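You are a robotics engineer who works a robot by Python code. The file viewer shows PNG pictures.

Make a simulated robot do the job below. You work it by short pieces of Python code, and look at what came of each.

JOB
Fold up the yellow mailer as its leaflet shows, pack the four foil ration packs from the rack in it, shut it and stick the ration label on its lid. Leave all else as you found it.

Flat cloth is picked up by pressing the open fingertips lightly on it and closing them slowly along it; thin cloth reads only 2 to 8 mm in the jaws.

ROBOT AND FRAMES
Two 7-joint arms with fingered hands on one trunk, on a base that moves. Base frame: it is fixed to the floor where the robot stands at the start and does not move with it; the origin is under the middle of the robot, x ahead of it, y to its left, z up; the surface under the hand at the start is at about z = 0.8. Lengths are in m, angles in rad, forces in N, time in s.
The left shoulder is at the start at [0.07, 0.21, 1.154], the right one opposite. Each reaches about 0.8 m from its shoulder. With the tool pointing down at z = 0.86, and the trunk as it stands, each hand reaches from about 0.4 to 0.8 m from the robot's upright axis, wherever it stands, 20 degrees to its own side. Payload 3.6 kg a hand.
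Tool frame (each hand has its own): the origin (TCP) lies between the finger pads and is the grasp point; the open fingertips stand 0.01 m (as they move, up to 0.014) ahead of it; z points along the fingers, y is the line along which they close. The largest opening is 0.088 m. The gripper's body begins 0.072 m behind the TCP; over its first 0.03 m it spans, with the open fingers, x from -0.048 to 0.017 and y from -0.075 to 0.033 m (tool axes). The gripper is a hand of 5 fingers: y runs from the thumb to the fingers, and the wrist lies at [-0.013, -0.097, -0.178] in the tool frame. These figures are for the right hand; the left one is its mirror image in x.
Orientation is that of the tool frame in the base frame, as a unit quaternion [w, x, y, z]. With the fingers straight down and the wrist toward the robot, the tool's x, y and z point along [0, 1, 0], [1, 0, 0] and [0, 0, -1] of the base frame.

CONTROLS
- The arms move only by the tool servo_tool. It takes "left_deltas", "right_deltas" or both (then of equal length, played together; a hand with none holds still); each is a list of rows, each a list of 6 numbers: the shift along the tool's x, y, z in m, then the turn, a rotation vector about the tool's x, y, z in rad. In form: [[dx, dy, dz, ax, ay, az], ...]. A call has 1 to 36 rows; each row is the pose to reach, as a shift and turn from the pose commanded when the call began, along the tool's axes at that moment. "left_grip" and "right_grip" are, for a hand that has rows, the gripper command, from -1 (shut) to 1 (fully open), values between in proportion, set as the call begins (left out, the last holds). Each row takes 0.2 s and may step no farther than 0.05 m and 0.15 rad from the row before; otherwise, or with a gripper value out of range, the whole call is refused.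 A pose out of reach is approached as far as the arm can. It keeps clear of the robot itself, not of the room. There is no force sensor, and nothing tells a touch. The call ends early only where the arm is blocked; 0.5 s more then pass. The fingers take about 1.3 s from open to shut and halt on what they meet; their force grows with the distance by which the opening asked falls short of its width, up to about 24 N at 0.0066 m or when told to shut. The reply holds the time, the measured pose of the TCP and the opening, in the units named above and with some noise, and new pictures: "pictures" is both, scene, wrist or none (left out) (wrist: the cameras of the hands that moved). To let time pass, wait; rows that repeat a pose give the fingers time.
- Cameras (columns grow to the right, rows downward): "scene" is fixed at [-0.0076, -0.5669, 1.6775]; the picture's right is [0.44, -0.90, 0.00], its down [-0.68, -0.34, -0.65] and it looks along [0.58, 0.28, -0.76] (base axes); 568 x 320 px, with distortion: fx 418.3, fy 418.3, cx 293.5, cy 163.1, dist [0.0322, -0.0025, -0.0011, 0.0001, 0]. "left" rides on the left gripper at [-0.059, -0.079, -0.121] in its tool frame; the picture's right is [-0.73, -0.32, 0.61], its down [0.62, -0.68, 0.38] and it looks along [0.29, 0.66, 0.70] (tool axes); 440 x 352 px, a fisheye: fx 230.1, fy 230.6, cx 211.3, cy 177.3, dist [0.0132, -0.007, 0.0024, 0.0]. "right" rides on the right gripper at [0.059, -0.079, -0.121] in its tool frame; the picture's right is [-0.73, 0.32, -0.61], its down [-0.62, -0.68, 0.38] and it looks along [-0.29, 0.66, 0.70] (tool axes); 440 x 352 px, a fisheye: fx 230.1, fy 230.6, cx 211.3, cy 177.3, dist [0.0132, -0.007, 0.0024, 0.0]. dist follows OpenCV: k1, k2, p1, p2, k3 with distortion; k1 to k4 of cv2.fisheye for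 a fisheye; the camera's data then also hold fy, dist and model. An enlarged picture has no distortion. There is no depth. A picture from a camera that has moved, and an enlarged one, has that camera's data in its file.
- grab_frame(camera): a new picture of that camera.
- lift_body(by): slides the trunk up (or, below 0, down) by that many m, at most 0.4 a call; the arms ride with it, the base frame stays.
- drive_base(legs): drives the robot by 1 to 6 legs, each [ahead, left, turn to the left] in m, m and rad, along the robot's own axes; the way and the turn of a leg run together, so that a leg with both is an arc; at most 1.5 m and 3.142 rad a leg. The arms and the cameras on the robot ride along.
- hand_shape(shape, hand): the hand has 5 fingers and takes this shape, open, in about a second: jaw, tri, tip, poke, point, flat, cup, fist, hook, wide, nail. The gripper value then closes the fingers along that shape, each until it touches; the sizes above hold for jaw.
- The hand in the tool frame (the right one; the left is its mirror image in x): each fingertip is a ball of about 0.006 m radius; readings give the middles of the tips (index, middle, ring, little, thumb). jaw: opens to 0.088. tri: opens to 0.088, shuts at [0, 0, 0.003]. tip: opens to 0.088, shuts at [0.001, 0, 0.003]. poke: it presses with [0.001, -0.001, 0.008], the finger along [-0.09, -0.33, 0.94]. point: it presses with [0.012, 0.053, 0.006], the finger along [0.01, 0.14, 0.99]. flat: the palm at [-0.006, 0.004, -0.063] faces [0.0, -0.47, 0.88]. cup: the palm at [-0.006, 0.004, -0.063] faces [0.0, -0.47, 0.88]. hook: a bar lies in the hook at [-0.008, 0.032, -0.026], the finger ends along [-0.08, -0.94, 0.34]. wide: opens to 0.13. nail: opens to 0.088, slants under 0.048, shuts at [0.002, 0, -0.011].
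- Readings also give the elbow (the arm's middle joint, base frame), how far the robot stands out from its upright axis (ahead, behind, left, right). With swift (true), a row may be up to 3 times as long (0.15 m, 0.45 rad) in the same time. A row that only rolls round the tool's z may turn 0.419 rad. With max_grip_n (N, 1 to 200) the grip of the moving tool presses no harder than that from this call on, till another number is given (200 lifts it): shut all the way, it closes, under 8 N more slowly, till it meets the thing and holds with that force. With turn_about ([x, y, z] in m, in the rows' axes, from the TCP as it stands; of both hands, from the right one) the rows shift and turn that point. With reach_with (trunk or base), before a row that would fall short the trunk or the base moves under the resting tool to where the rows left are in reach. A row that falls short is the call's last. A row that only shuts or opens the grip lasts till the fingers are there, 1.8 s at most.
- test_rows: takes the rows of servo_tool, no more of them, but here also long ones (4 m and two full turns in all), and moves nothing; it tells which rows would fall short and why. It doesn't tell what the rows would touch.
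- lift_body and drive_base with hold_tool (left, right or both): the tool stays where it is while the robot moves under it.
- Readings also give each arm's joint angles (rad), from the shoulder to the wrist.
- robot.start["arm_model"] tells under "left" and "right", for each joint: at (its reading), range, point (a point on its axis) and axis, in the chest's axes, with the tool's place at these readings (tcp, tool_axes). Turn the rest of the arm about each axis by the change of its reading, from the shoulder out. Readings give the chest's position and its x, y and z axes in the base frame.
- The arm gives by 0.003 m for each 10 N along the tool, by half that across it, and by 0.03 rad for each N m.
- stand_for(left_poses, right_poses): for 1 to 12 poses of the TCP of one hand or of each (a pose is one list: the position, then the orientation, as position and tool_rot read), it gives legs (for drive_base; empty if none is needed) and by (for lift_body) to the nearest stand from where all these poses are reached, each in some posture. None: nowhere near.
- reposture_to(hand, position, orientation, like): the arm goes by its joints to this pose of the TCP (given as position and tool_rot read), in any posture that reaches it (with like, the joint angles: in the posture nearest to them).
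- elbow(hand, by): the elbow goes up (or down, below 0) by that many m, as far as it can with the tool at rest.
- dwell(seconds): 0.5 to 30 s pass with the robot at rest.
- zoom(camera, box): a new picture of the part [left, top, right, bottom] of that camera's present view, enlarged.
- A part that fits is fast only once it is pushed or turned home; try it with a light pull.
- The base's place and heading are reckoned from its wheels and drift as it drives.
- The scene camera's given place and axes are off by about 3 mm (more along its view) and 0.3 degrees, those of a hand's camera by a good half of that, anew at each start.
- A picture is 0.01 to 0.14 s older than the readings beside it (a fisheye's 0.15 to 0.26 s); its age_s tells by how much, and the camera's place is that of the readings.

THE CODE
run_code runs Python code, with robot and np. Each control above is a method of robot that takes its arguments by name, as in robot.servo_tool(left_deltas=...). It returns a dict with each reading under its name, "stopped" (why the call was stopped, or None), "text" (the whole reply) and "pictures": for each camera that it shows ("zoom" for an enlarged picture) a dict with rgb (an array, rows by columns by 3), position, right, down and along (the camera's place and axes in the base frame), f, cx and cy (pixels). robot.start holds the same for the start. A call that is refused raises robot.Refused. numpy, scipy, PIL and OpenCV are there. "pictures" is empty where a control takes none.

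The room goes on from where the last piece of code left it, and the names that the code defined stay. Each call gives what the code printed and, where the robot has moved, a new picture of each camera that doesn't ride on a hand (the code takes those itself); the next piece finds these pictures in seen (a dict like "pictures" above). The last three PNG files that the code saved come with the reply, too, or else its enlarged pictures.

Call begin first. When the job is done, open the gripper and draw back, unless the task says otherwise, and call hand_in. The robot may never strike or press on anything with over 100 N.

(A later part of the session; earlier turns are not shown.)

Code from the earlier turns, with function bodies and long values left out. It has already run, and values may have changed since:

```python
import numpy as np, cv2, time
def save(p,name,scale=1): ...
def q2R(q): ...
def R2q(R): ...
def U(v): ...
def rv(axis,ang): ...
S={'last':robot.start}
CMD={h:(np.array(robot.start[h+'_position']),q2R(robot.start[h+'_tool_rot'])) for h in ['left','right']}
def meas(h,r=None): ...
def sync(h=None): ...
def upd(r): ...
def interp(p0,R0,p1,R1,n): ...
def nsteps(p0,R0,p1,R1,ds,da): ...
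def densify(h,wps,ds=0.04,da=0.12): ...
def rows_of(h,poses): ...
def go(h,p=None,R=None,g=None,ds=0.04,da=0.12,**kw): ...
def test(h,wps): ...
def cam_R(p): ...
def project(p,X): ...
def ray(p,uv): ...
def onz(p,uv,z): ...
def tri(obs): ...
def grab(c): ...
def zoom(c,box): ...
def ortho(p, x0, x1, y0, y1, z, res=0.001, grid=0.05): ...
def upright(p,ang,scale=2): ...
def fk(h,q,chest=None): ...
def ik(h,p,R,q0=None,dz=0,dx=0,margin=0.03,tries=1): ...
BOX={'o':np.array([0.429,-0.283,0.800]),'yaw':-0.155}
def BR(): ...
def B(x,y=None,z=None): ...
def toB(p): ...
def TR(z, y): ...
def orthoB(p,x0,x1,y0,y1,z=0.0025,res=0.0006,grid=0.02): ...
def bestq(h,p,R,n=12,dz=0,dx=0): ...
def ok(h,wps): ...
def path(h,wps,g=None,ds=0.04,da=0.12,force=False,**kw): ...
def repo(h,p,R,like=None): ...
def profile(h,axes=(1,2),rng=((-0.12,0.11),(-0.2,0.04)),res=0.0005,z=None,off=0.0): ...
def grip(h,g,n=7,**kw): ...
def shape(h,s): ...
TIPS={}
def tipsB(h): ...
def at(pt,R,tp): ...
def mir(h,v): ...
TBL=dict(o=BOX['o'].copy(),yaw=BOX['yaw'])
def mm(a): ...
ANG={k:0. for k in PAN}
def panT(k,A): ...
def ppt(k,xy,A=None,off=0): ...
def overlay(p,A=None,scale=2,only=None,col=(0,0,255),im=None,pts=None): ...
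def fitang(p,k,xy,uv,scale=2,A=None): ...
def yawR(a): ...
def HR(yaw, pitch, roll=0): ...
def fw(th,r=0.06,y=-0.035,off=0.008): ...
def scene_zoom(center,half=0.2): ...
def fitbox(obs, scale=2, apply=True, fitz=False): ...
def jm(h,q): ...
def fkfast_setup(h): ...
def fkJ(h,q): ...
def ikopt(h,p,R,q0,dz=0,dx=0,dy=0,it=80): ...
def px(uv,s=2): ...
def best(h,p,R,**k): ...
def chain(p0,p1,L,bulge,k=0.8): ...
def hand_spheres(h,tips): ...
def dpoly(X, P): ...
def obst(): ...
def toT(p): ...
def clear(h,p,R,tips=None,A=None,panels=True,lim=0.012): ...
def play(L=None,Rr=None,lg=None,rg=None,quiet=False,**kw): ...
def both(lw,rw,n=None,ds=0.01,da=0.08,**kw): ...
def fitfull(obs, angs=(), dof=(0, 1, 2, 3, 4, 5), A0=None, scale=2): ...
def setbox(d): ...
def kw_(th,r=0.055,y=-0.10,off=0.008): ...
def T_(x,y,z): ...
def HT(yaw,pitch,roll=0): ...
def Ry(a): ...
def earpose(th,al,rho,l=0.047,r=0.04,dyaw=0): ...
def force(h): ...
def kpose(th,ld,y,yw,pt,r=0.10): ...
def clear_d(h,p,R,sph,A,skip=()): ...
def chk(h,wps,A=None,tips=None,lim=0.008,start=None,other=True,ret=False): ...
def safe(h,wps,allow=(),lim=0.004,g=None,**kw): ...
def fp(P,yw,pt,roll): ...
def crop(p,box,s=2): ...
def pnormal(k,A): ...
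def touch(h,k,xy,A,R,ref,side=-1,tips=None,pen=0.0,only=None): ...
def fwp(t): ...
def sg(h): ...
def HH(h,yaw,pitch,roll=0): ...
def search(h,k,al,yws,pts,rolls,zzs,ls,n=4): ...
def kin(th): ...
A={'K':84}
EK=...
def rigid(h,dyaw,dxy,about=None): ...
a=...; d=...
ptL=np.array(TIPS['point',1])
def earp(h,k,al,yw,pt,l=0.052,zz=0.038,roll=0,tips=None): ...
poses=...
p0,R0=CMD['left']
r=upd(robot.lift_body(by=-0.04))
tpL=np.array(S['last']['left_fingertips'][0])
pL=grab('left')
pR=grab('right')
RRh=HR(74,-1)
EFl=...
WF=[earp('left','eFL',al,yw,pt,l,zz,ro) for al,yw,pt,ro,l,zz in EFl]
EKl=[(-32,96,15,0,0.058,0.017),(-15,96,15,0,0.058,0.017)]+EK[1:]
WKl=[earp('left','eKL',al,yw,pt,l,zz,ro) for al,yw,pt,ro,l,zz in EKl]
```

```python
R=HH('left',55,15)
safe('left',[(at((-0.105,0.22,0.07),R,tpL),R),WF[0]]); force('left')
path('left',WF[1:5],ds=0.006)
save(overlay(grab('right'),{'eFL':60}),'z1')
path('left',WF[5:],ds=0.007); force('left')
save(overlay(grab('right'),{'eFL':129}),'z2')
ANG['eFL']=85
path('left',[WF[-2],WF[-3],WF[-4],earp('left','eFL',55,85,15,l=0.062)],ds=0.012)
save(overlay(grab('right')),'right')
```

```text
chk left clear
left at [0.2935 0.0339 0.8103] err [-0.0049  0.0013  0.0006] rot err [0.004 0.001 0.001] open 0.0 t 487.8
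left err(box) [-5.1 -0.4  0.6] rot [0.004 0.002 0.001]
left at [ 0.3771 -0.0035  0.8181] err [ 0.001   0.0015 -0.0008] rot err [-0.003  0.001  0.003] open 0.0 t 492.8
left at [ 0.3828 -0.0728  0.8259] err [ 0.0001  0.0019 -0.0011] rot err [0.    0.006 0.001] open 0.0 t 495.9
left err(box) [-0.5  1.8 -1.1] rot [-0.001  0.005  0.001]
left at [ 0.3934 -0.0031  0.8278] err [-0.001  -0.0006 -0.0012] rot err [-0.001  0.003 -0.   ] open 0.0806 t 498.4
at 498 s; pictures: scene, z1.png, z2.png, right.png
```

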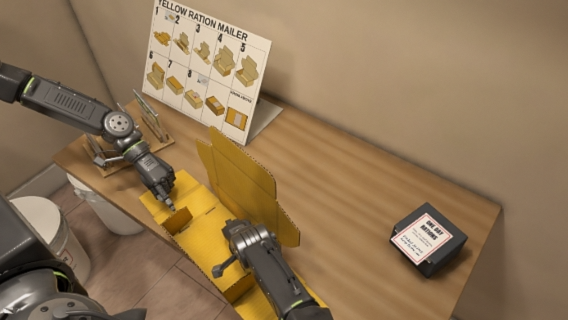

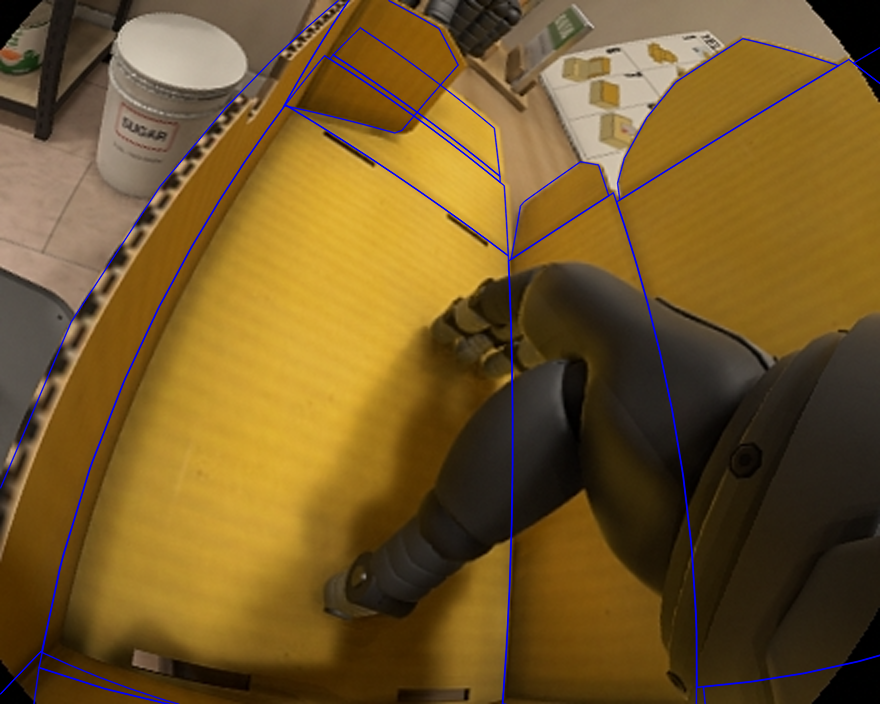

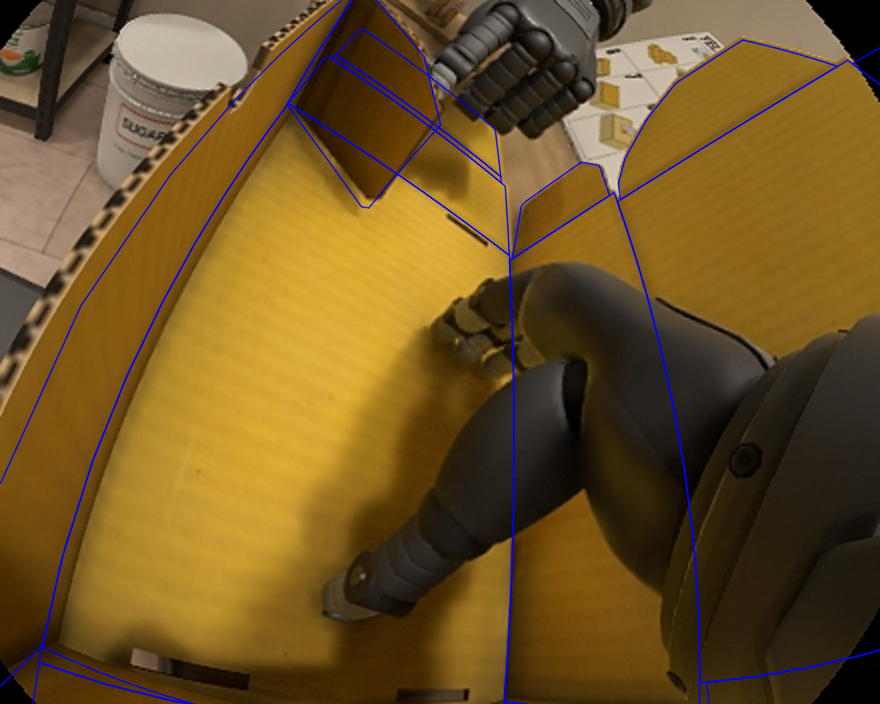

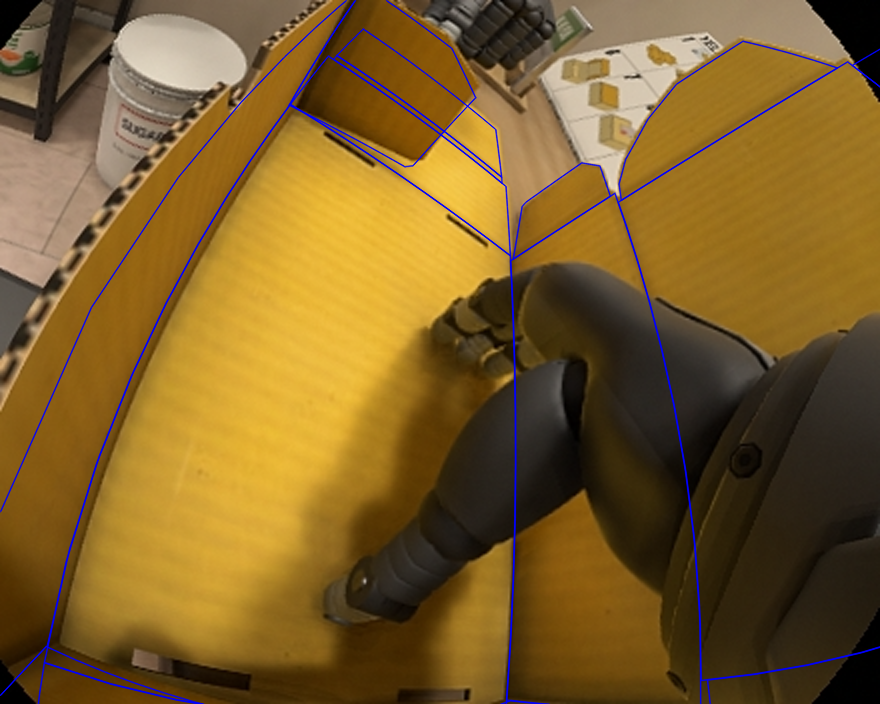

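```python
ANG.update(eFL=84,F=82)
W0=[(at((0.0,0.208,0.045),HH('left',88,15),tpL),HH('left',88,15)),(at((0.11,0.205,0.025),HH('left',96,15),tpL),HH('left',96,15)),WKl[0]]
for e,w in zip(EKl,WKl): print(e[0],clear('left',*w,A={'eKL':e[0]}))
safe('left',W0); force('left')
path('left',WKl[1:6],ds=0.005); force('left')
save(overlay(grab('right'),{'eKL':45}),'right')
```

```text
-32 eKL:index-1
-15 eKL:index0
0 rice:wrist9 eKL:index-1 sL:index12
15 rice:wrist-5 eKL:index-1 sL:index11
30 rice:wrist-2 eKL:index-1
45 eKL:index-1
60 eKL:index-1
80 eKL:index-1
100 eKL:index0
115 eKL:index0
127 eFL:thumb8 eKL:index0
chk left rice:wrist-11@1.6 oats:cam1@1.7
Traceback (most recent call last):
  File "code104", line 5, in <module>
    safe('left',W0); force('left')
    ~~~~^^^^^^^^^^^
  File "code73", line 29, in safe
    if bad: raise RuntimeError('would touch '+str(bad))
            ^^^^^^^^^^^^^^^^^^^^^^^^^^^^^^^^^^^^^^^^^^^
RuntimeError: would touch ['rice', 'oats']
at 498 s; pictures: none, as the robot has not moved
```

```python
EKl=[(-32,96,-6,0,0.06,0.017),(-15,96,-6,0,0.06,0.017),(0,96,-6,0,0.06,0.017),(15,92,-6,0,0.06,0.017),(30,86,-5,2,0.06,0.018),(45,80,-2,4,0.058,0.02),(60,74,3,6,0.056,0.026),(80,68,8,10,0.053,0.035),(100,60,10,13,0.052,0.041),(115,55,10,15,0.052,0.041),(129,53,10,15,0.052,0.041)]
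WKl=[earp('left','eKL',al,yw,pt,l,zz,ro) for al,yw,pt,ro,l,zz in EKl]
for e,w in zip(EKl,WKl): print(e[0],clear('left',*w,A={'eKL':e[0]},lim=0.025))
W0=[(at((0.0,0.2,0.04),HH('left',80,-6),tpL),HH('left',80,-6)),(at((0.115,0.2,0.025),HH('left',92,-8),tpL),HH('left',92,-8)),WKl[0]]
chk('left',W0,lim=0.03); print(test('left',W0+WKl).split('\n')[0])
```

```text
-32 table:index12 eKL:index-1
-15 table:index12 eKL:index0 sL:index21
0 table:index13 eKL:index0 sL:index11 rL:index20
15 table:index13 eKL:index0 sL:index10 rL:index17 iL:index24
30 table:index14 eKL:index0 sL:index11 rL:index21
45 table:index17 eKL:index0 sL:index13
60 table:index23 eKL:index0 sL:index20
80 eKL:index0
100 eFL:thumb22 eKL:index0 dL:little23
115 eFL:thumb13 eKL:index0 dL:little20
129 eFL:thumb9 eKL:index0 dL:little13
chk left table:index12@3.0 eKL:index11@1.8 sL:index23@1.7 rL:index22@1.6 iL:index21@1.6
every row is in reach
at 498 s; pictures: scene
```

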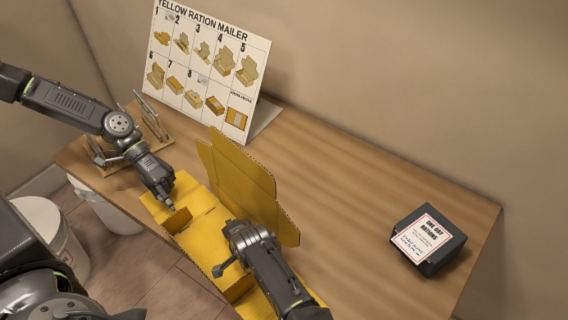

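```python
safe('left',W0); force('left')
path('left',WKl[1:6],ds=0.005); force('left')
save(overlay(grab('right'),{'eKL':45}),'right')
```

```text
chk left clear
left at [ 0.5404 -0.0464  0.8209] err [-0.0025  0.0016 -0.0018] rot err [-0.002  0.003  0.003] open 0.0806 t 501.0
left err(box) [-2.8  0.7 -1.8] rot [-0.003  0.002  0.003]
left at [ 0.4591 -0.0165  0.8223] err [-0.0007  0.0005 -0.001 ] rot err [-0.    -0.001 -0.   ] open 0.0 t 505.8
left err(box) [-0.8  0.2 -1. ] rot [ 0.    -0.001 -0.   ]
at 506 s; pictures: scene, right.png
```

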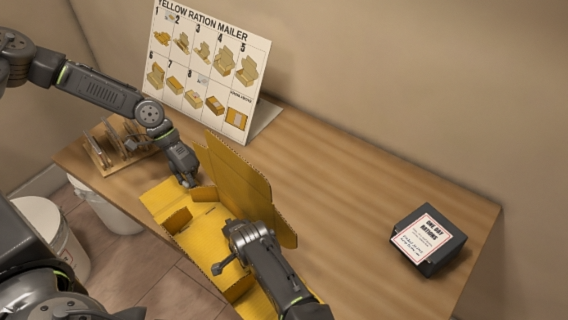

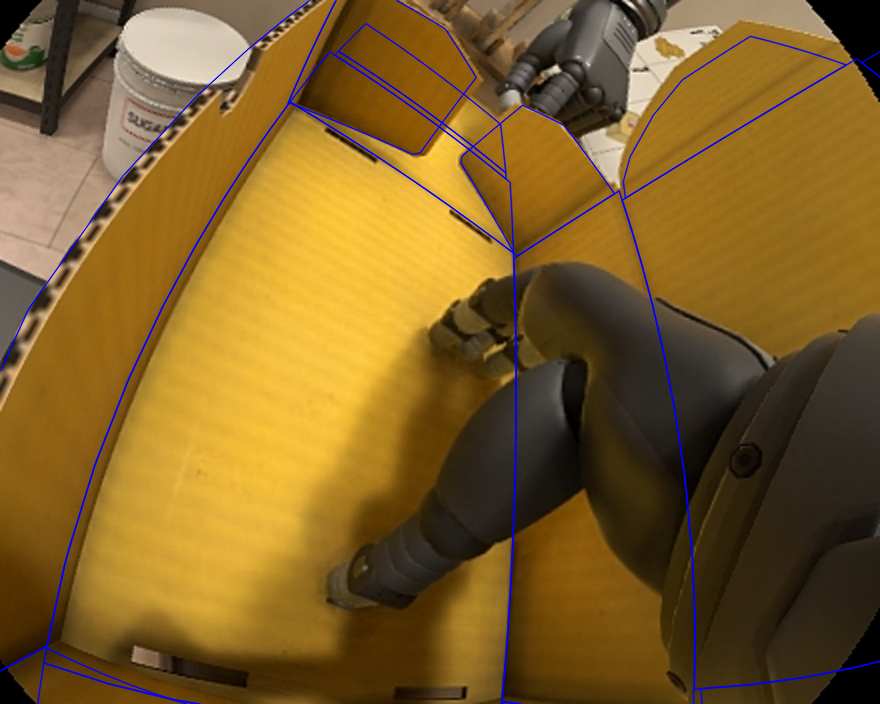

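```python
path('left',WKl[6:],ds=0.007); force('left')
save(overlay(grab('right'),{'eKL':129}),'z1')
ANG['eKL']=85
path('left',[WKl[-2],WKl[-3],WKl[-4],earp('left','eKL',55,70,5,0.062,0.041,10)],ds=0.012)
safe('left',[(at((0.0,0.18,0.11),HH('left',80,-5),tpL),HH('left',80,-5))])
pL=grab('left'); pR=grab('right')
save(overlay(pL),'left'); save(overlay(pR),'right')
```

```text
left at [ 0.402  -0.0797  0.8303] err [-0.0007  0.0017 -0.0011] rot err [-0.002  0.    -0.002] open 0.0809 t 509.6
left err(box) [-1.2  1.4 -1.1] rot [-0.002 -0.001 -0.002]
left at [ 0.436  -0.0156  0.837 ] err [-0.0019  0.0002 -0.0011] rot err [-0.003  0.001  0.001] open 0.0001 t 512.0
chk left clear
left at [0.4289 0.0197 0.9152] err [-0.      0.0023  0.0009] rot err [ 0.001 -0.004  0.005] open 0.0001 t 513.2
at 513 s; pictures: scene, z1.png, left.png, right.png
```

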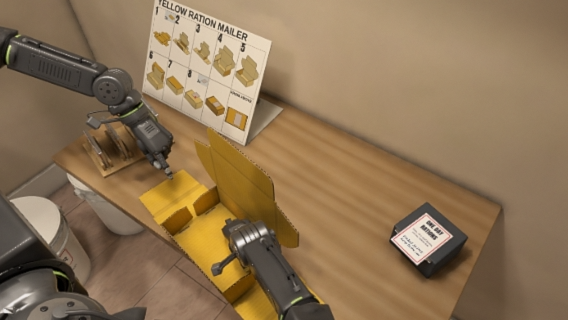

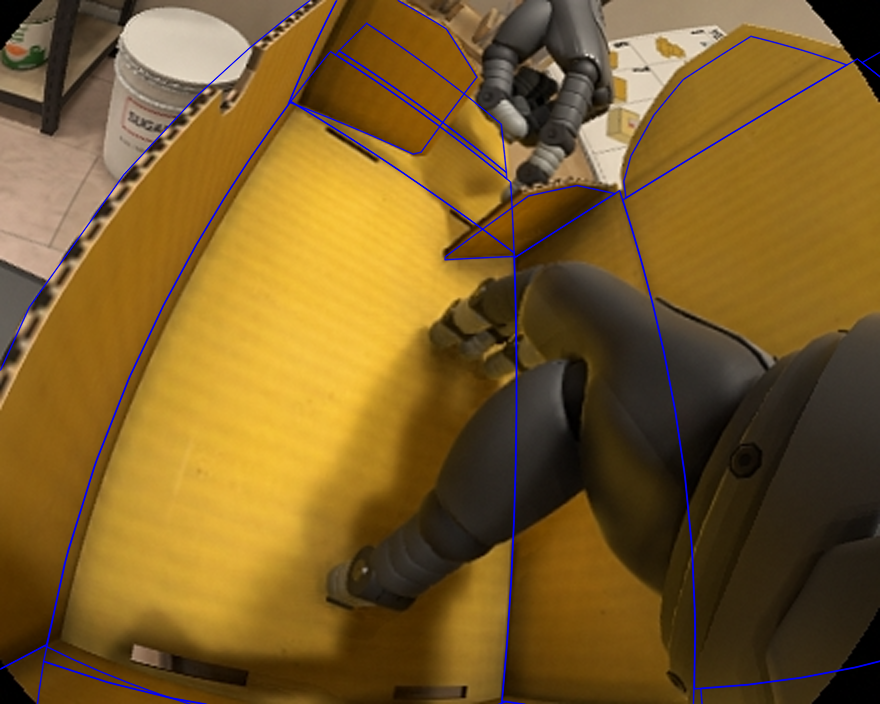

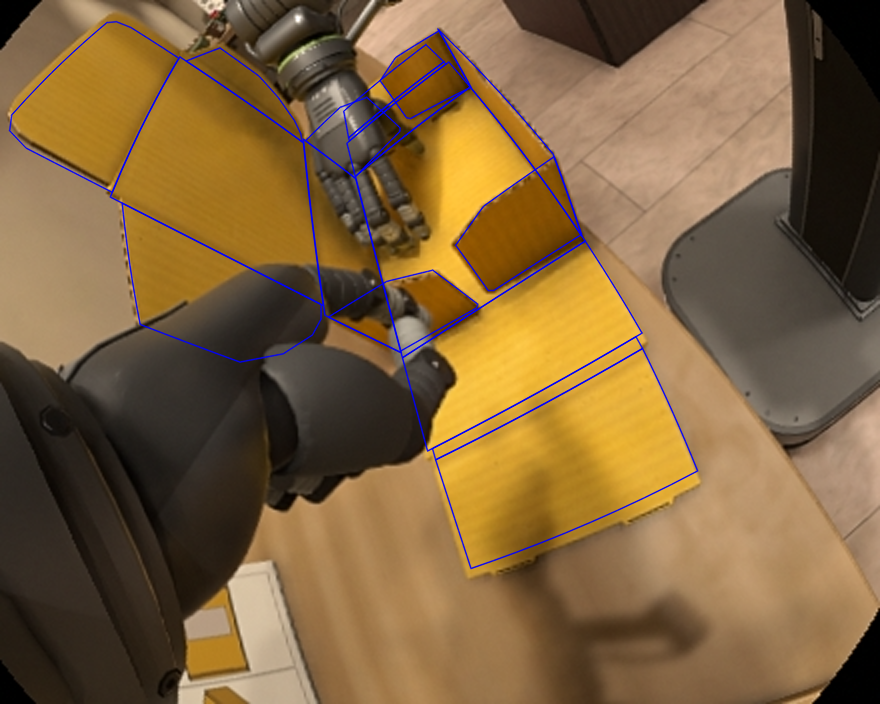

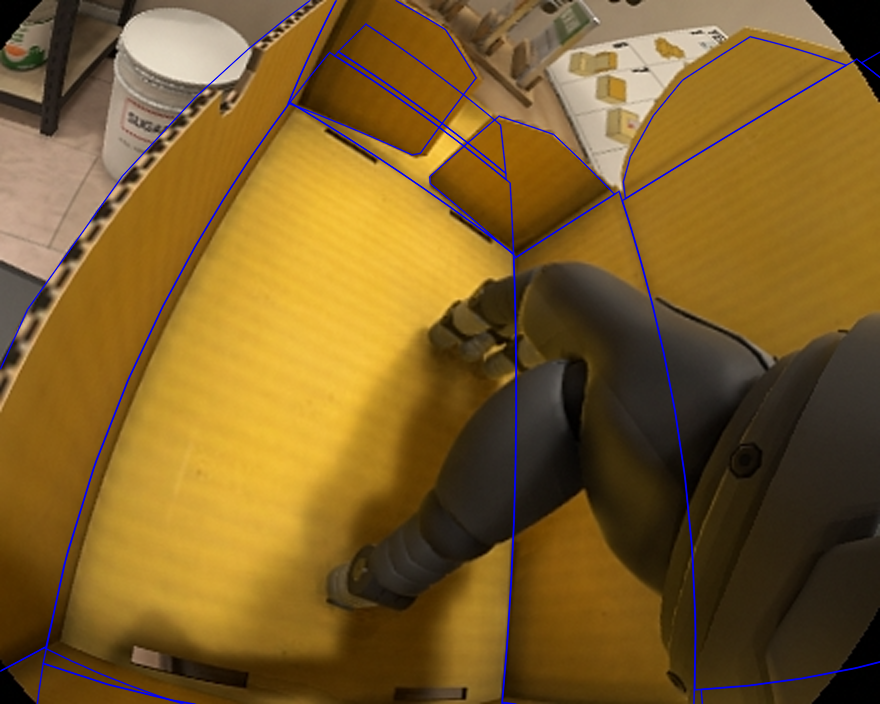

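```python
ANG.update(F=83,K=89,eKL=85,eFL=84,eKR=82,eFR=85)
p0,R0=CMD['right']; go('right',p0+[0,0,0.022],ds=0.007,quiet=True); sync('right'); p0,R0=CMD['right']
safe('right',[(p0+B(-0.008,0,0.02)-B(0,0,0),R0),(p0+B(-0.02,0,0.10)-B(0,0,0),R0),(B(-0.04,-0.24,0.12),HR(85,0))],allow=('base','K'))
shape('left','wide'); grip('left',0.3,n=4,quiet=True); print(S['last']['left_fingertips'])
RHh=HR(-80,-1)
safe('left',[(B(-0.005,0.04,0.115),RHh),(B(0.0,0.04,0.022),RHh)]); sync('left')
shape('right','point'); tpR=np.array(S['last']['right_fingertips'][0])
pL=grab('left'); pR=grab('right')
save(overlay(pL),'left'); save(overlay(pR),'right')
```

```text
chk right K:little8@0.3
right at [ 0.2392 -0.4226  0.9184] err [ 0.0028 -0.0034 -0.0016] rot err [ 0.001 -0.006  0.009] open 0.0955 t 517.0
[[-0.0055, 0.0482, 0.0029], [0.0085, 0.0482, 0.0039], [0.0222, 0.0487, 0.0003], [0.0362, 0.0467, -0.0149], [0.0002, -0.0491, 0.0021]]
chk left base:middle8@2.0
left at [ 0.3614 -0.1686  0.8218] err [-0.0025 -0.0018 -0.0002] rot err [0.001 0.005 0.003] open 0.0864 t 523.0
at 525 s; pictures: scene, left.png, right.png
```

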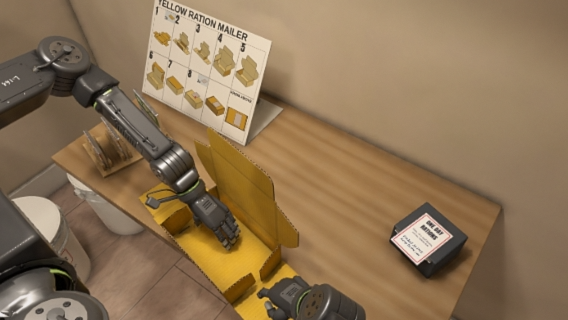

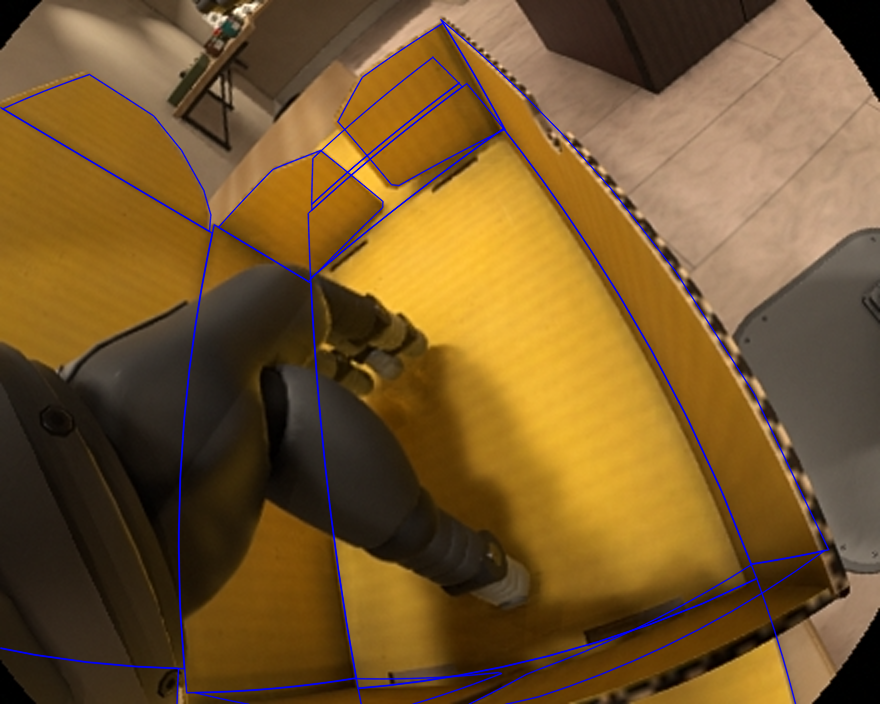

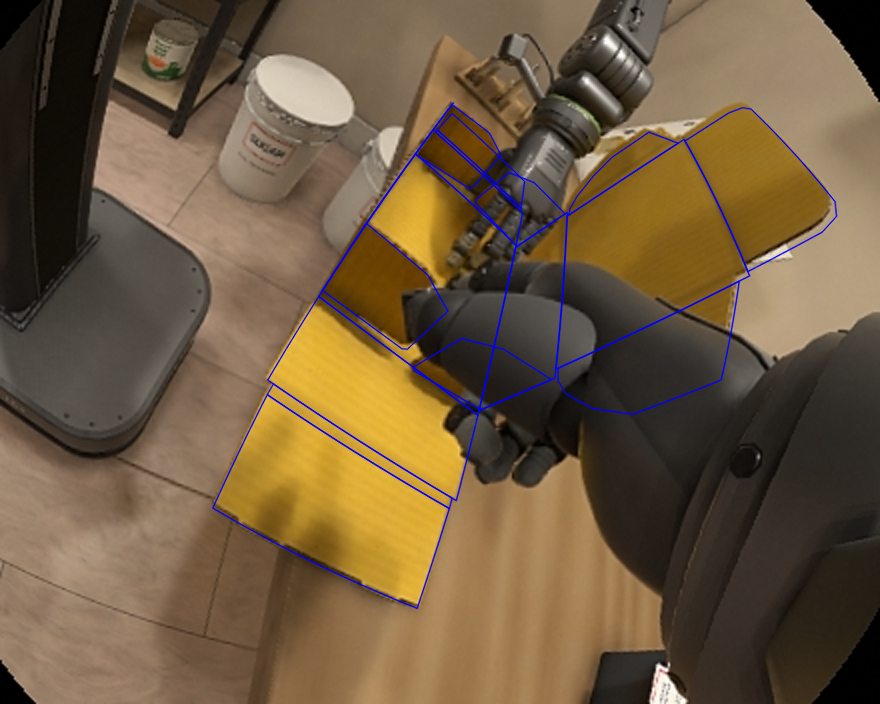

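```python
print(S['last']['right_fingertips'])
grip('right',1,n=5,quiet=True); print(S['last']['right_fingertips']); tpR=np.array(S['last']['right_fingertips'][0])
RHh=HR(-84,-1)
for x in [0.016,0.02,0.024]: print(x,clear('left',B(x,0.04,0.012),RHh,lim=0.012))
go('left',B(0.021,0.04,0.02),RHh,ds=0.004,quiet=True); force('left')
pR=grab('right'); save(overlay(pR),'right')
```

```text
[[0.0115, 0.0569, -0.0016], [-0.0077, -0.0061, -0.0472], [-0.0201, -0.009, -0.0478], [-0.0319, -0.0094, -0.0512], [0.0166, 0.0282, -0.0233]]
[[0.0113, 0.0531, -0.0005], [-0.0082, -0.0063, -0.0477], [-0.0208, -0.0088, -0.053], [-0.0308, -0.0081, -0.0548], [0.0151, 0.0261, -0.0229]]
0.016 table:middle1 base:middle-2 K:palm9 lid:palm7 dL:wrist12
0.02 table:middle1 base:middle-2 K:little5 lid:palm3 dL:wrist8
0.024 table:middle1 base:middle-2 K:little1 lid:palm-1 dL:wrist4
left err(box) [ 0.2  1.6 -0.1] rot [-0.003 -0.003 -0.005]
at 528 s; pictures: scene, right.png
```

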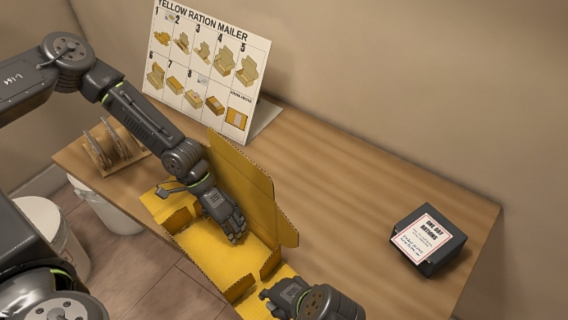

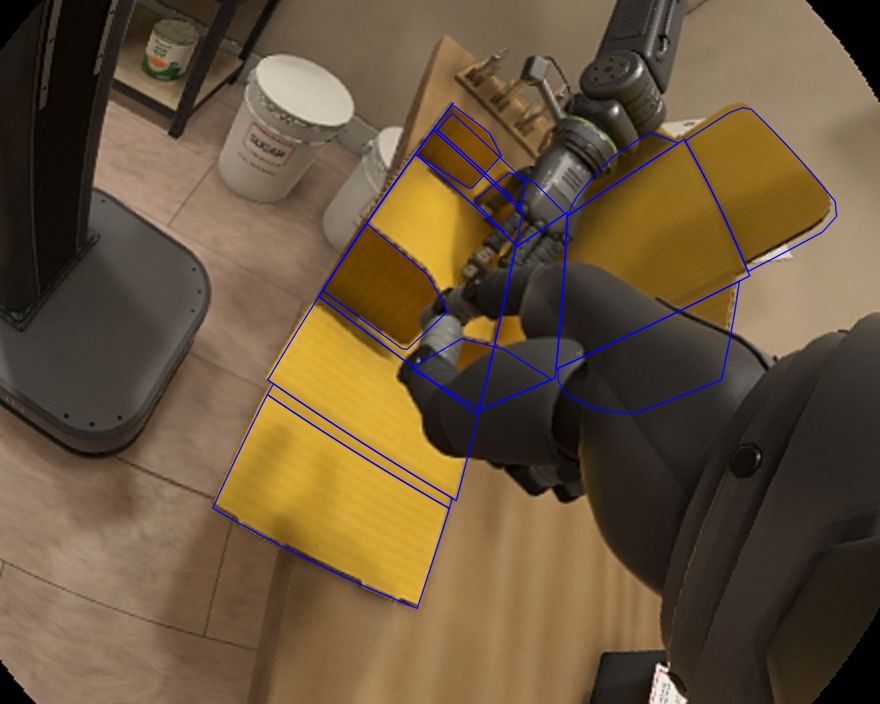

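```python
go('left',B(0.021,0.04,-0.003),RHh,ds=0.005,quiet=True); force('left')
Rl5=Ry(5)@RHh; go('left',B(0.021,0.04,-0.003),Rl5,da=0.02,quiet=True); force('left')
print(clear('left',*meas('left'),lim=0.012))
pR=grab('right'); save(overlay(pR),'right')
def sideA(h,th,ph): n='R' if h=='right' else 'L'; return {'s'+n:th,'r'+n:ph/2,'i'+n:ph/2}
def sidep(h,th,ph,yw,pt,roll=0,x=-0.05,t=0.05,ref=None,only=['index'],pen=0):
    n='R' if h=='right' else 'L'; ref=np.array(S['last'][h+'_fingertips'][0]) if ref is None else ref
    return touch(h,'i'+n,[x,sg(h)*(0.198+t)],sideA(h,th,ph),HH(h,yw,pt,roll),ref,only=only,pen=pen)
SA=[(0,0,50,35,0.06),(12,6,50,35,0.058),(25,14,50,33,0.055),(40,20,52,30,0.052),(55,24,55,27,0.05),(70,27,58,24,0.05),(85,30,62,20,0.05),(90,45,66,15,0.05),(90,70,70,10,0.05),(90,95,72,5,0.05),(88,115,74,0,0.05)]
for th,ph,yw,pt,t in SA:
    p,R=sidep('right',th,ph,yw,pt,t=t); print(th,ph,clear('right',p,R,A=sideA('right',th,ph),lim=0.015),toB(p+R@tpR),best('right',p,R)[1:3])
```

```text
left err(box) [ 0.2  1.4 13. ] rot [-0.032 -0.017 -0.005]
left err(box) [ 0.7 -0.4 14. ] rot [-0.04  -0.024 -0.001]
table:index2 base:index-2 K:palm-2 lid:palm-3 dL:wrist-6
0 0 iR:index-3 [-0.05   -0.258  -0.0224] (np.float64(2.5438405243138006e-16), np.float64(0.6213599160568389))
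12 6 iR:index0 [-0.05   -0.2575  0.0181] (np.float64(1.1102230246251565e-16), np.float64(0.4606171644523759))
25 14 iR:index-1 [-0.05   -0.2409  0.0617] (np.float64(2.482534153247273e-16), np.float64(0.35841578431411036))
40 20 iR:index0 [-0.05   -0.2116  0.096 ] (np.float64(0.0), np.float64(0.3182952539711955))
55 24 iR:index0 [-0.05   -0.1789  0.1172] (np.float64(2.0770370905276122e-16), np.float64(0.3082825369899158))
70 27 iR:index0 [-0.05   -0.1441  0.1296] (np.float64(3.054300268661366e-14), np.float64(0.2038140997630511))
85 30 iR:index0 [-0.05   -0.1074  0.1317] (np.float64(4.2010574696926876e-10), np.float64(0.13984976037388375))
90 45 iR:index0 [-0.05   -0.0835  0.1237] (np.float64(6.707437923744493e-16), np.float64(0.12777705354415225))
90 70 iR:index0 [-0.05   -0.0676  0.1064] (np.float64(9.614813431917819e-17), np.float64(0.1569457059599677))
90 95 iR:index0 [-0.05   -0.0601  0.0842] (np.float64(2.5589376332604516e-16), np.float64(0.1918030605496832))
88 115 eFR:thumb12 sR:thumb13 rR:thumb5 iR:index0 [-0.05   -0.0634  0.0675] (np.float64(1.6653345369377348e-16), np.float64(0.22414677686067774))
at 531 s; pictures: scene, right.png
```

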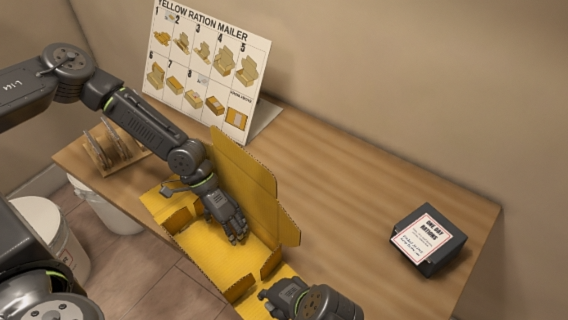

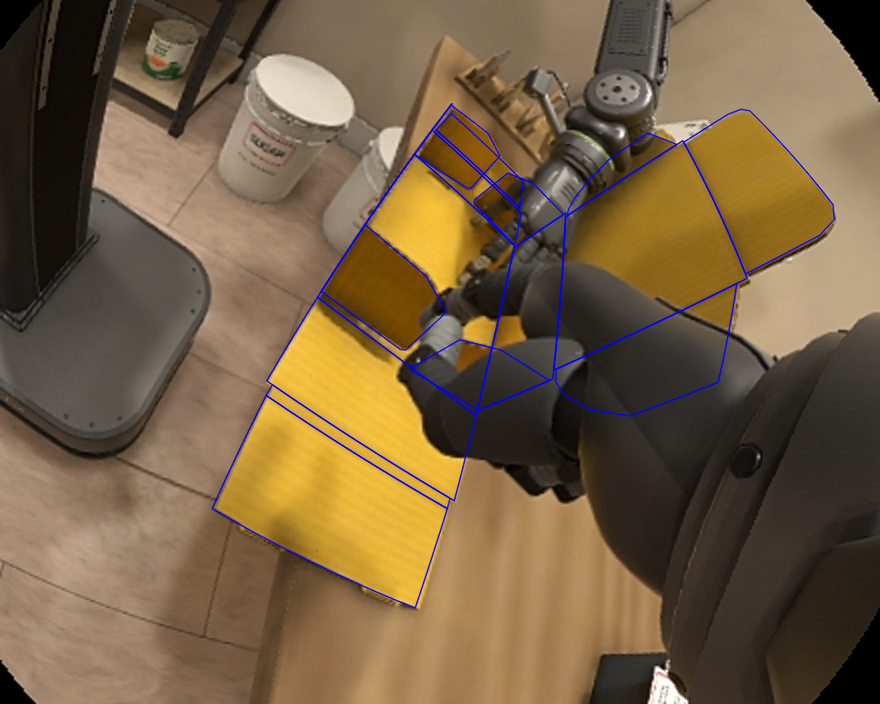

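```python
go('left',B(0.021,0.04,-0.003),Ry(8)@RHh,da=0.02,quiet=True); ANG.update(K=87,lid=-1)
sync('right')
SA=[(0,0,50,35,0.06,-0.05),(12,6,50,35,0.058,-0.05),(25,14,52,33,0.055,-0.05),(40,20,56,30,0.052,-0.048),(55,24,62,27,0.05,-0.045),(70,27,68,24,0.05,-0.042),(85,30,72,20,0.05,-0.04),(90,45,75,15,0.05,-0.038),(90,70,77,10,0.05,-0.036),(90,95,78,5,0.05,-0.035),(88,112,78,0,0.05,-0.035)]
WS=[sidep('right',th,ph,yw,pt,t=t,x=x) for th,ph,yw,pt,t,x in SA]
R=WS[0][1]; W0=[(at((-0.075,-0.30,0.04),R,tpR),R),(at((-0.075,-0.30,-0.028),R,tpR),R),(at((-0.052,-0.261,-0.028),R,tpR),R)]
print(test('right',W0+WS).split('\n')[0])
for e,w in zip(SA,WS): print(e[:2],clear('right',*w,A=sideA('right',*e[:2])))
safe('right',W0,allow=('iR',))
save(overlay(grab('right')),'z1')
path('right',WS[:4],ds=0.008); force('left')
A=sideA('right',40,20)
save(overlay(grab('left'),A),'left'); save(overlay(grab('right'),A),'right')
```

```text
every row is in reach
(0, 0) iR:index-3
(12, 6) iR:index0
(25, 14) iR:index-1
(40, 20) iR:index0
(55, 24) iR:index0
(70, 27) iR:index0
(85, 30) iR:index0
(90, 45) iR:index0
(90, 70) iR:index0
(90, 95) iR:index0
(88, 112) rR:thumb7 iR:index0
chk right iR:index3@3.0
STOPPED stopped in row 12 (right hand): the arm was blocked; the commanded pose is now the measured one
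right at [ 0.1491 -0.4975  0.7922] err [0. 0. 0.] rot err [0. 0. 0.] open 0.0806 t 537.9
right hand would fall short: row 1, 2 (row 1: joint 3, 5 at its end (1 is at the shoulder); short by 0.069 m and 0.035 rad; another posture of the arm reaches the last pose; with reach_with the robot looks for a place from which the rows are in reach)
Traceback (most recent call last):
  File "code111", line 11, in <module>
    path('right',WS[:4],ds=0.008); force('left')
    ~~~~^^^^^^^^^^^^^^^^^^^^^^^^^
  File "code12", line 8, in path
    if not force and not ok(h,wps): raise RuntimeError('not reachable')
                                    ^^^^^^^^^^^^^^^^^^^^^^^^^^^^^^^^^^^
RuntimeError: not reachable
at 538 s; pictures: scene, z1.png
```

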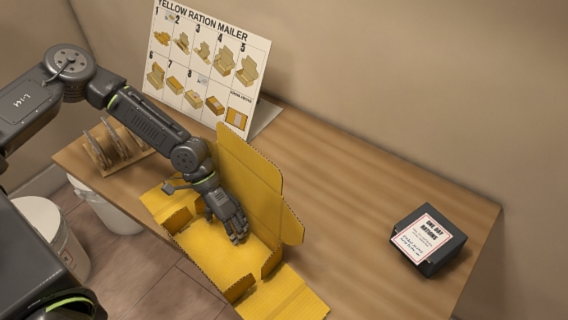

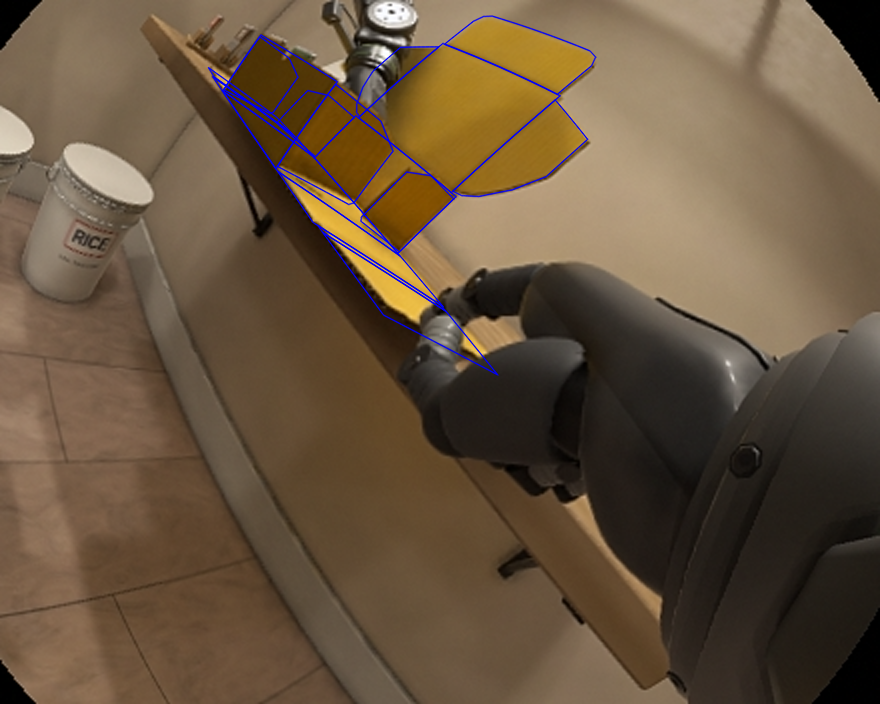

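```python
r=S['last']; print(r['text'][r['text'].find('right_position'):])
print(tipsB('right')[0],toT(r['right_elbow']),toT(r['chest position']))
print(toT(fk('right',r['right_joint angles'])[2]))
for w in [W0[1],WS[0],WS[3],WS[6]]: print(best('right',*w))
```

```text
right_position: [0.1491, -0.4975, 0.7922]
right_tool_rot: [0.136, 0.472, 0.837, 0.24]
right_opening: 0.0806
right_shape: point
right_fingertips: [[0.0113, 0.0531, -0.0005], [-0.0082, -0.0063, -0.0477], [-0.0205, -0.0086, -0.0528], [-0.0308, -0.0081, -0.0548], [0.0151, 0.0261, -0.0229]]
right_joint angles: [1.834, 2.108, -2.574, 1.857, 2.88, -0.778, -2.18]
right_elbow: [-0.1982, -0.5123, 1.0857]
right joints allow a turn about the tool's z of: [0.0, 0.0]
trunk travel left (down, up): [-0.682, 0.258]
robot x, y, heading: [-0.0136, -0.0622, -0.257]
stands out: [0.497, 0.267, 0.403, 0.572]
chest position: [-0.0123, -0.0621, 1.1472]
chest axes: [[0.9661, -0.2581, -0.0007], [0.2581, 0.9661, 0.0007], [0.0005, -0.0008, 1.0]]
stopped in row 12 (right hand): the arm was blocked; the commanded pose is now the measured one
[-0.0774 -0.3006  0.0208] [-0.5793 -0.3264  0.2857] [-0.4651  0.1471  0.3472]
[[-0.4126  0.0005  0.3476]
 [-0.4198 -0.0671  0.3476]
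 [-0.4734 -0.1408  0.3353]
 [-0.58   -0.3231  0.2867]
 [-0.5192 -0.3581  0.2188]
 [-0.3663 -0.3788  0.0946]
 [-0.3269 -0.3457  0.075 ]]
(array([-0.7947,  0.6663,  0.4643,  1.6379,  2.311 , -1.0733, -1.8838]), np.float64(1.1102230246251565e-16), np.float64(0.3404608295071878), array([-0.4435, -0.3939,  0.1659]))
(array([-0.757 ,  0.6682,  0.3816,  1.7554,  2.2468, -0.9349, -1.7975]), np.float64(2.220446049250313e-16), np.float64(0.39487807391164165), array([-0.4365, -0.3922,  0.1591]))
(array([ 0.7953,  1.858 , -1.6538,  2.2032,  0.3152,  0.5093,  0.6284]), np.float64(3.040470972244059e-16), np.float64(0.31008083988133306), array([-0.3332, -0.4893,  0.3876]))
(array([ 0.4488,  1.6674, -0.9093,  2.3728,  2.2673, -0.4045, -1.1605]), np.float64(7.290793267202665e-16), np.float64(0.14046987852269677), array([-0.2759, -0.4907,  0.3618]))
at 538 s; pictures: none, as the robot has not moved
```

```python
print(toB(S['last']['chest position']))
poses=[('right',*W0[1]),('right',*WS[3]),('right',*WS[6]),('right',*WS[9]),('right',B(-0.01,-0.15,0.08),HR(88,30)),('right',B(-0.01,-0.112,0.025),HR(88,0)),('left',B(0.021,0.04,0.01),Ry(8)@RHh),('left',B(0,0.04,0.12),RHh)]
for dx in [-0.04,-0.08,-0.12]:
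  for dy in [-0.06,-0.14,-0.2]:
    for dz in [0.04,0.10]:
        o=[best(h,p,R,dx=dx,dy=dy,dz=dz,it=40) for h,p,R in poses]
        print(dx,dy,dz,[float(round(a[2],2) if a[1]<0.002 else -round(a[1],3)) for a in o])
```

```text
[-0.3899  0.0186  0.3472]
-0.04 -0.06 0.04 [0.52, 0.34, 0.25, 0.34, 0.65, 0.6, 0.65, 0.58]
-0.04 -0.06 0.1 [0.62, 0.51, 0.37, 0.46, 0.66, 0.74, 0.66, 0.66]
-0.04 -0.14 0.04 [0.56, 0.21, 0.21, 0.38, 0.6, 0.65, 0.58, 0.56]
-0.04 -0.14 0.1 [0.71, 0.39, 0.34, 0.5, 0.76, 0.78, 0.61, 0.64]
-0.04 -0.2 0.04 [0.61, 0.16, 0.23, 0.46, 0.61, 0.72, 0.51, 0.53]
-0.04 -0.2 0.1 [0.73, 0.34, 0.36, 0.58, 0.76, 0.79, 0.55, 0.62]
-0.08 -0.06 0.04 [0.75, 0.43, 0.38, 0.49, 0.67, 0.75, 0.55, 0.63]
-0.08 -0.06 0.1 [0.63, 0.6, 0.5, 0.61, 0.64, 0.79, 0.57, 0.7]
-0.08 -0.14 0.04 [0.77, 0.31, 0.35, 0.53, 0.76, 0.77, 0.5, 0.56]
-0.08 -0.14 0.1 [0.86, 0.48, 0.47, 0.64, 0.85, 0.8, 0.55, 0.63]
-0.08 -0.2 0.04 [0.67, 0.26, 0.37, 0.61, 0.77, 0.73, 0.54, 0.5]
-0.08 -0.2 0.1 [0.9, 0.44, 0.49, 0.72, 0.9, 0.78, 0.56, 0.56]
-0.12 -0.06 0.04 [0.76, 0.55, 0.53, 0.66, 0.63, 0.7, 0.58, 0.57]
-0.12 -0.06 0.1 [0.63, 0.71, 0.65, 0.77, 0.64, 0.74, 0.56, 0.64]
-0.12 -0.14 0.04 [0.85, 0.43, 0.5, 0.69, 0.83, 0.76, 0.51, 0.52]
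-0.12 -0.14 0.1 [0.87, 0.59, 0.61, 0.8, 0.75, 0.77, 0.51, 0.56]
-0.12 -0.2 0.04 [0.76, 0.38, 0.52, 0.77, 0.75, 0.73, 0.43, 0.47]
-0.12 -0.2 0.1 [1.02, 0.55, 0.64, 0.84, 0.9, 0.71, 0.43, 0.51]
at 538 s; pictures: none, as the robot has not moved
```

```python
go('left',B(0.018,0.04,0.008),RHh,ds=0.006,da=0.03,quiet=True); go('left',B(0.012,0.04,0.025),ds=0.008,quiet=True); sync('left')
safe('left',[(B(-0.005,0.04,0.125),RHh)],allow=('K','lid','dL','base'))
r=upd(robot.lift_body(by=0.09)); 
r=upd(robot.drive_base(legs=[[-0.10,-0.12,0]])); sync(); print(r['stopped'],toB(r['chest position']))
print(toB(meas('left')[0]),toB(meas('right')[0]))
R=WS[0][1]; p=at((-0.10,-0.31,0.07),R,tpR); q=best('right',p,R); print(q)
repo('right',p,R,q[0])
print(test('right',W0[1:]+WS).split('\n')[0])
safe('left',[(B(-0.02,0.04,0.13),RHh)])
pL=grab('left'); pR=grab('right'); ANG.update(K=89,lid=0)
save(overlay(pL),'left'); save(overlay(pR),'right')
```

```text
chk left clear
left at [ 0.359  -0.1636  0.9262] err [-0.0002  0.0016  0.0012] rot err [-0.    -0.008 -0.003] open 0.0841 t 541.9
None [-0.4793 -0.1108  0.4353]
[-0.0953 -0.0836  0.2172] [-0.186  -0.4675  0.0809]
(array([-0.5889,  1.2257, -0.2952,  1.8977,  0.2098,  0.4323,  0.5152]), np.float64(1.8410966031475738e-16), np.float64(0.5630144116963842), array([-0.4153, -0.6014,  0.3268]))
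right None [-0.1188 -0.3505  0.0387] [-0.604, 1.225, -0.283, 1.901, 0.204, 0.433, 0.518]
every row is in reach
chk left clear
left at [ 0.3459 -0.1584  0.9279] err [ 0.0009  0.002  -0.0021] rot err [-0.001  0.002  0.001] open 0.0841 t 550.8
at 551 s; pictures: scene, left.png, right.png
```

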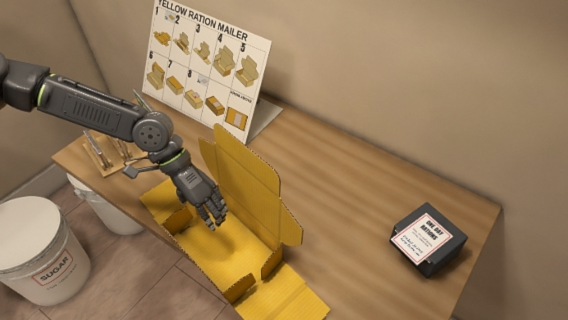

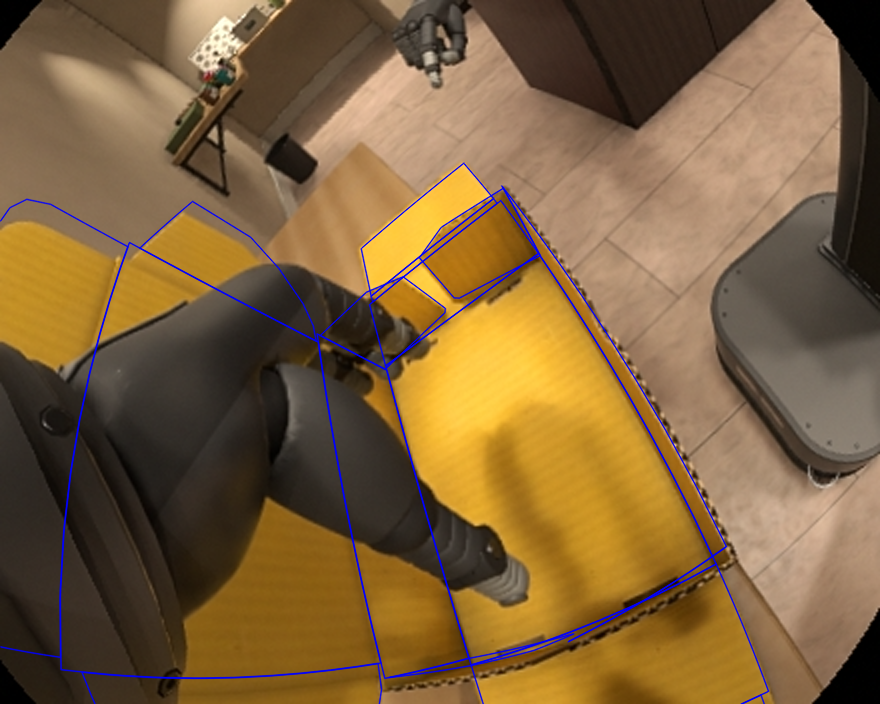

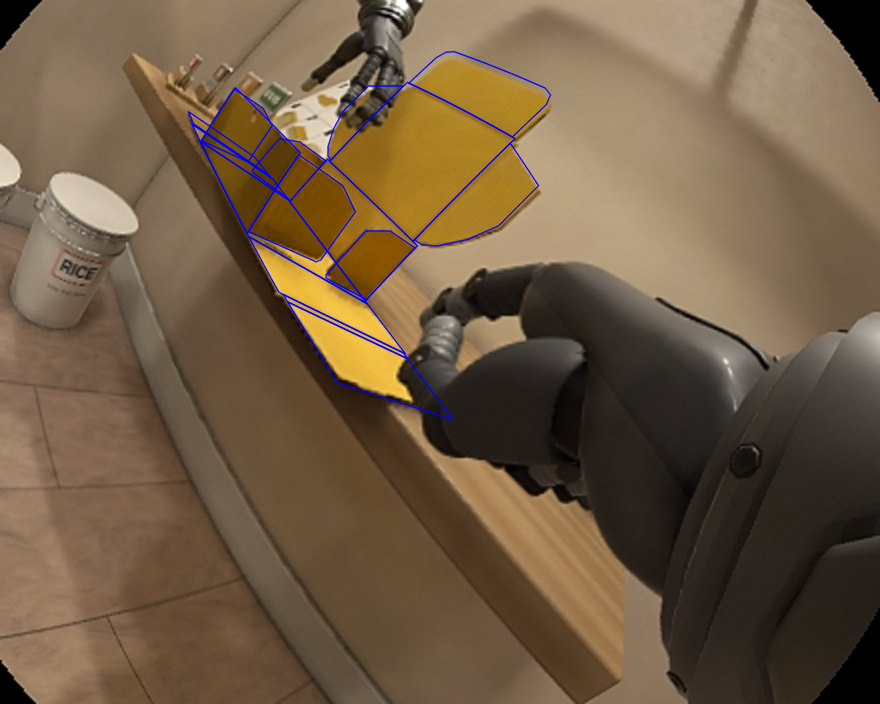

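```python
d,a=fitfull([(pL,'base',(-40,-109),(504,290)),(pL,'iR',(-68,-270),(465,164)),(pL,'iR',(68,-270),(360,249)),(pL,'lid',(293,-104),(120,258)),(pL,'dR',(263,-170),(186,212)),(pL,'F',(-148,112),(733,562)),(pL,'F',(-148,-112),(507,187)),(pR,'dR',(263,-170),(539,189)),(pR,'K',(149,-108),(417,245)),(pR,'sR',(-75,-190),(276,294)),(pL,'K',(149,112),(384,690))],angs=['F','K','lid','dR'],dof=(0,1,5))
setbox(d); ANG.update({k:a[k] for k in ['F','K','lid','dR']})
RHh=HR(-82,-1)
safe('left',[(B(0.005,0.04,0.11),RHh),(B(0.012,0.04,0.022),RHh)]); sync('left')
go('left',B(0.013,0.04,0.018),RHh,quiet=True); go('left',B(0.013,0.04,-0.004),ds=0.005,quiet=True); force('left')
WS=[sidep('right',th,ph,yw,pt,t=t,x=x) for th,ph,yw,pt,t,x in SA]
R=WS[0][1]; W0=[(at((-0.075,-0.30,-0.028),R,tpR),R),(at((-0.052,-0.261,-0.028),R,tpR),R)]
safe('right',W0,allow=('iR',)); print(S['last']['right_joint angles'])
path('right',WS[:4],ds=0.008); force('left'); print(S['last']['right_joint angles'])
A=sideA('right',40,20)
save(overlay(grab('left'),A),'left'); save(overlay(grab('right'),A),'right')
```

```text
mm [1.3 4.7 0. ] deg [ 0.   0.  -0.3] {'F': 80.7, 'K': 86.9, 'lid': -0.5, 'dR': 4.7} res [ 0.  2. -1.  0.  1.  1.  1.  0. -1.  1. -1. -3. -1.  2. -2. -1. -3. -3.  1. -7. -3. -3.]
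chk left clear
left at [ 0.3774 -0.1651  0.8215] err [-0.0008  0.0015 -0.0005] rot err [-0.001  0.002 -0.004] open 0.0841 t 552.2
left err(box) [ 0.4 -1.4 14.5] rot [-0.034 -0.017  0.007]
chk right iR:index3@2.0
right at [ 0.1889 -0.4648  0.7418] err [ 0.0001 -0.0022  0.0007] rot err [ 0.001  0.    -0.002] open 0.0806 t 557.0
[-0.063, 0.876, -0.724, 1.464, -0.059, 0.464, 0.639]
right at [ 0.2099 -0.4234  0.8708] err [-0.0003 -0.0018  0.0017] rot err [-0.002 -0.005 -0.   ] open 0.0806 t 561.4
left err(box) [ 0.8  0.2 15.3] rot [-0.045 -0.017  0.   ]
[0.281, 1.21, -1.037, 1.993, -0.045, 0.086, 0.897]
at 562 s; pictures: scene, left.png, right.png
```

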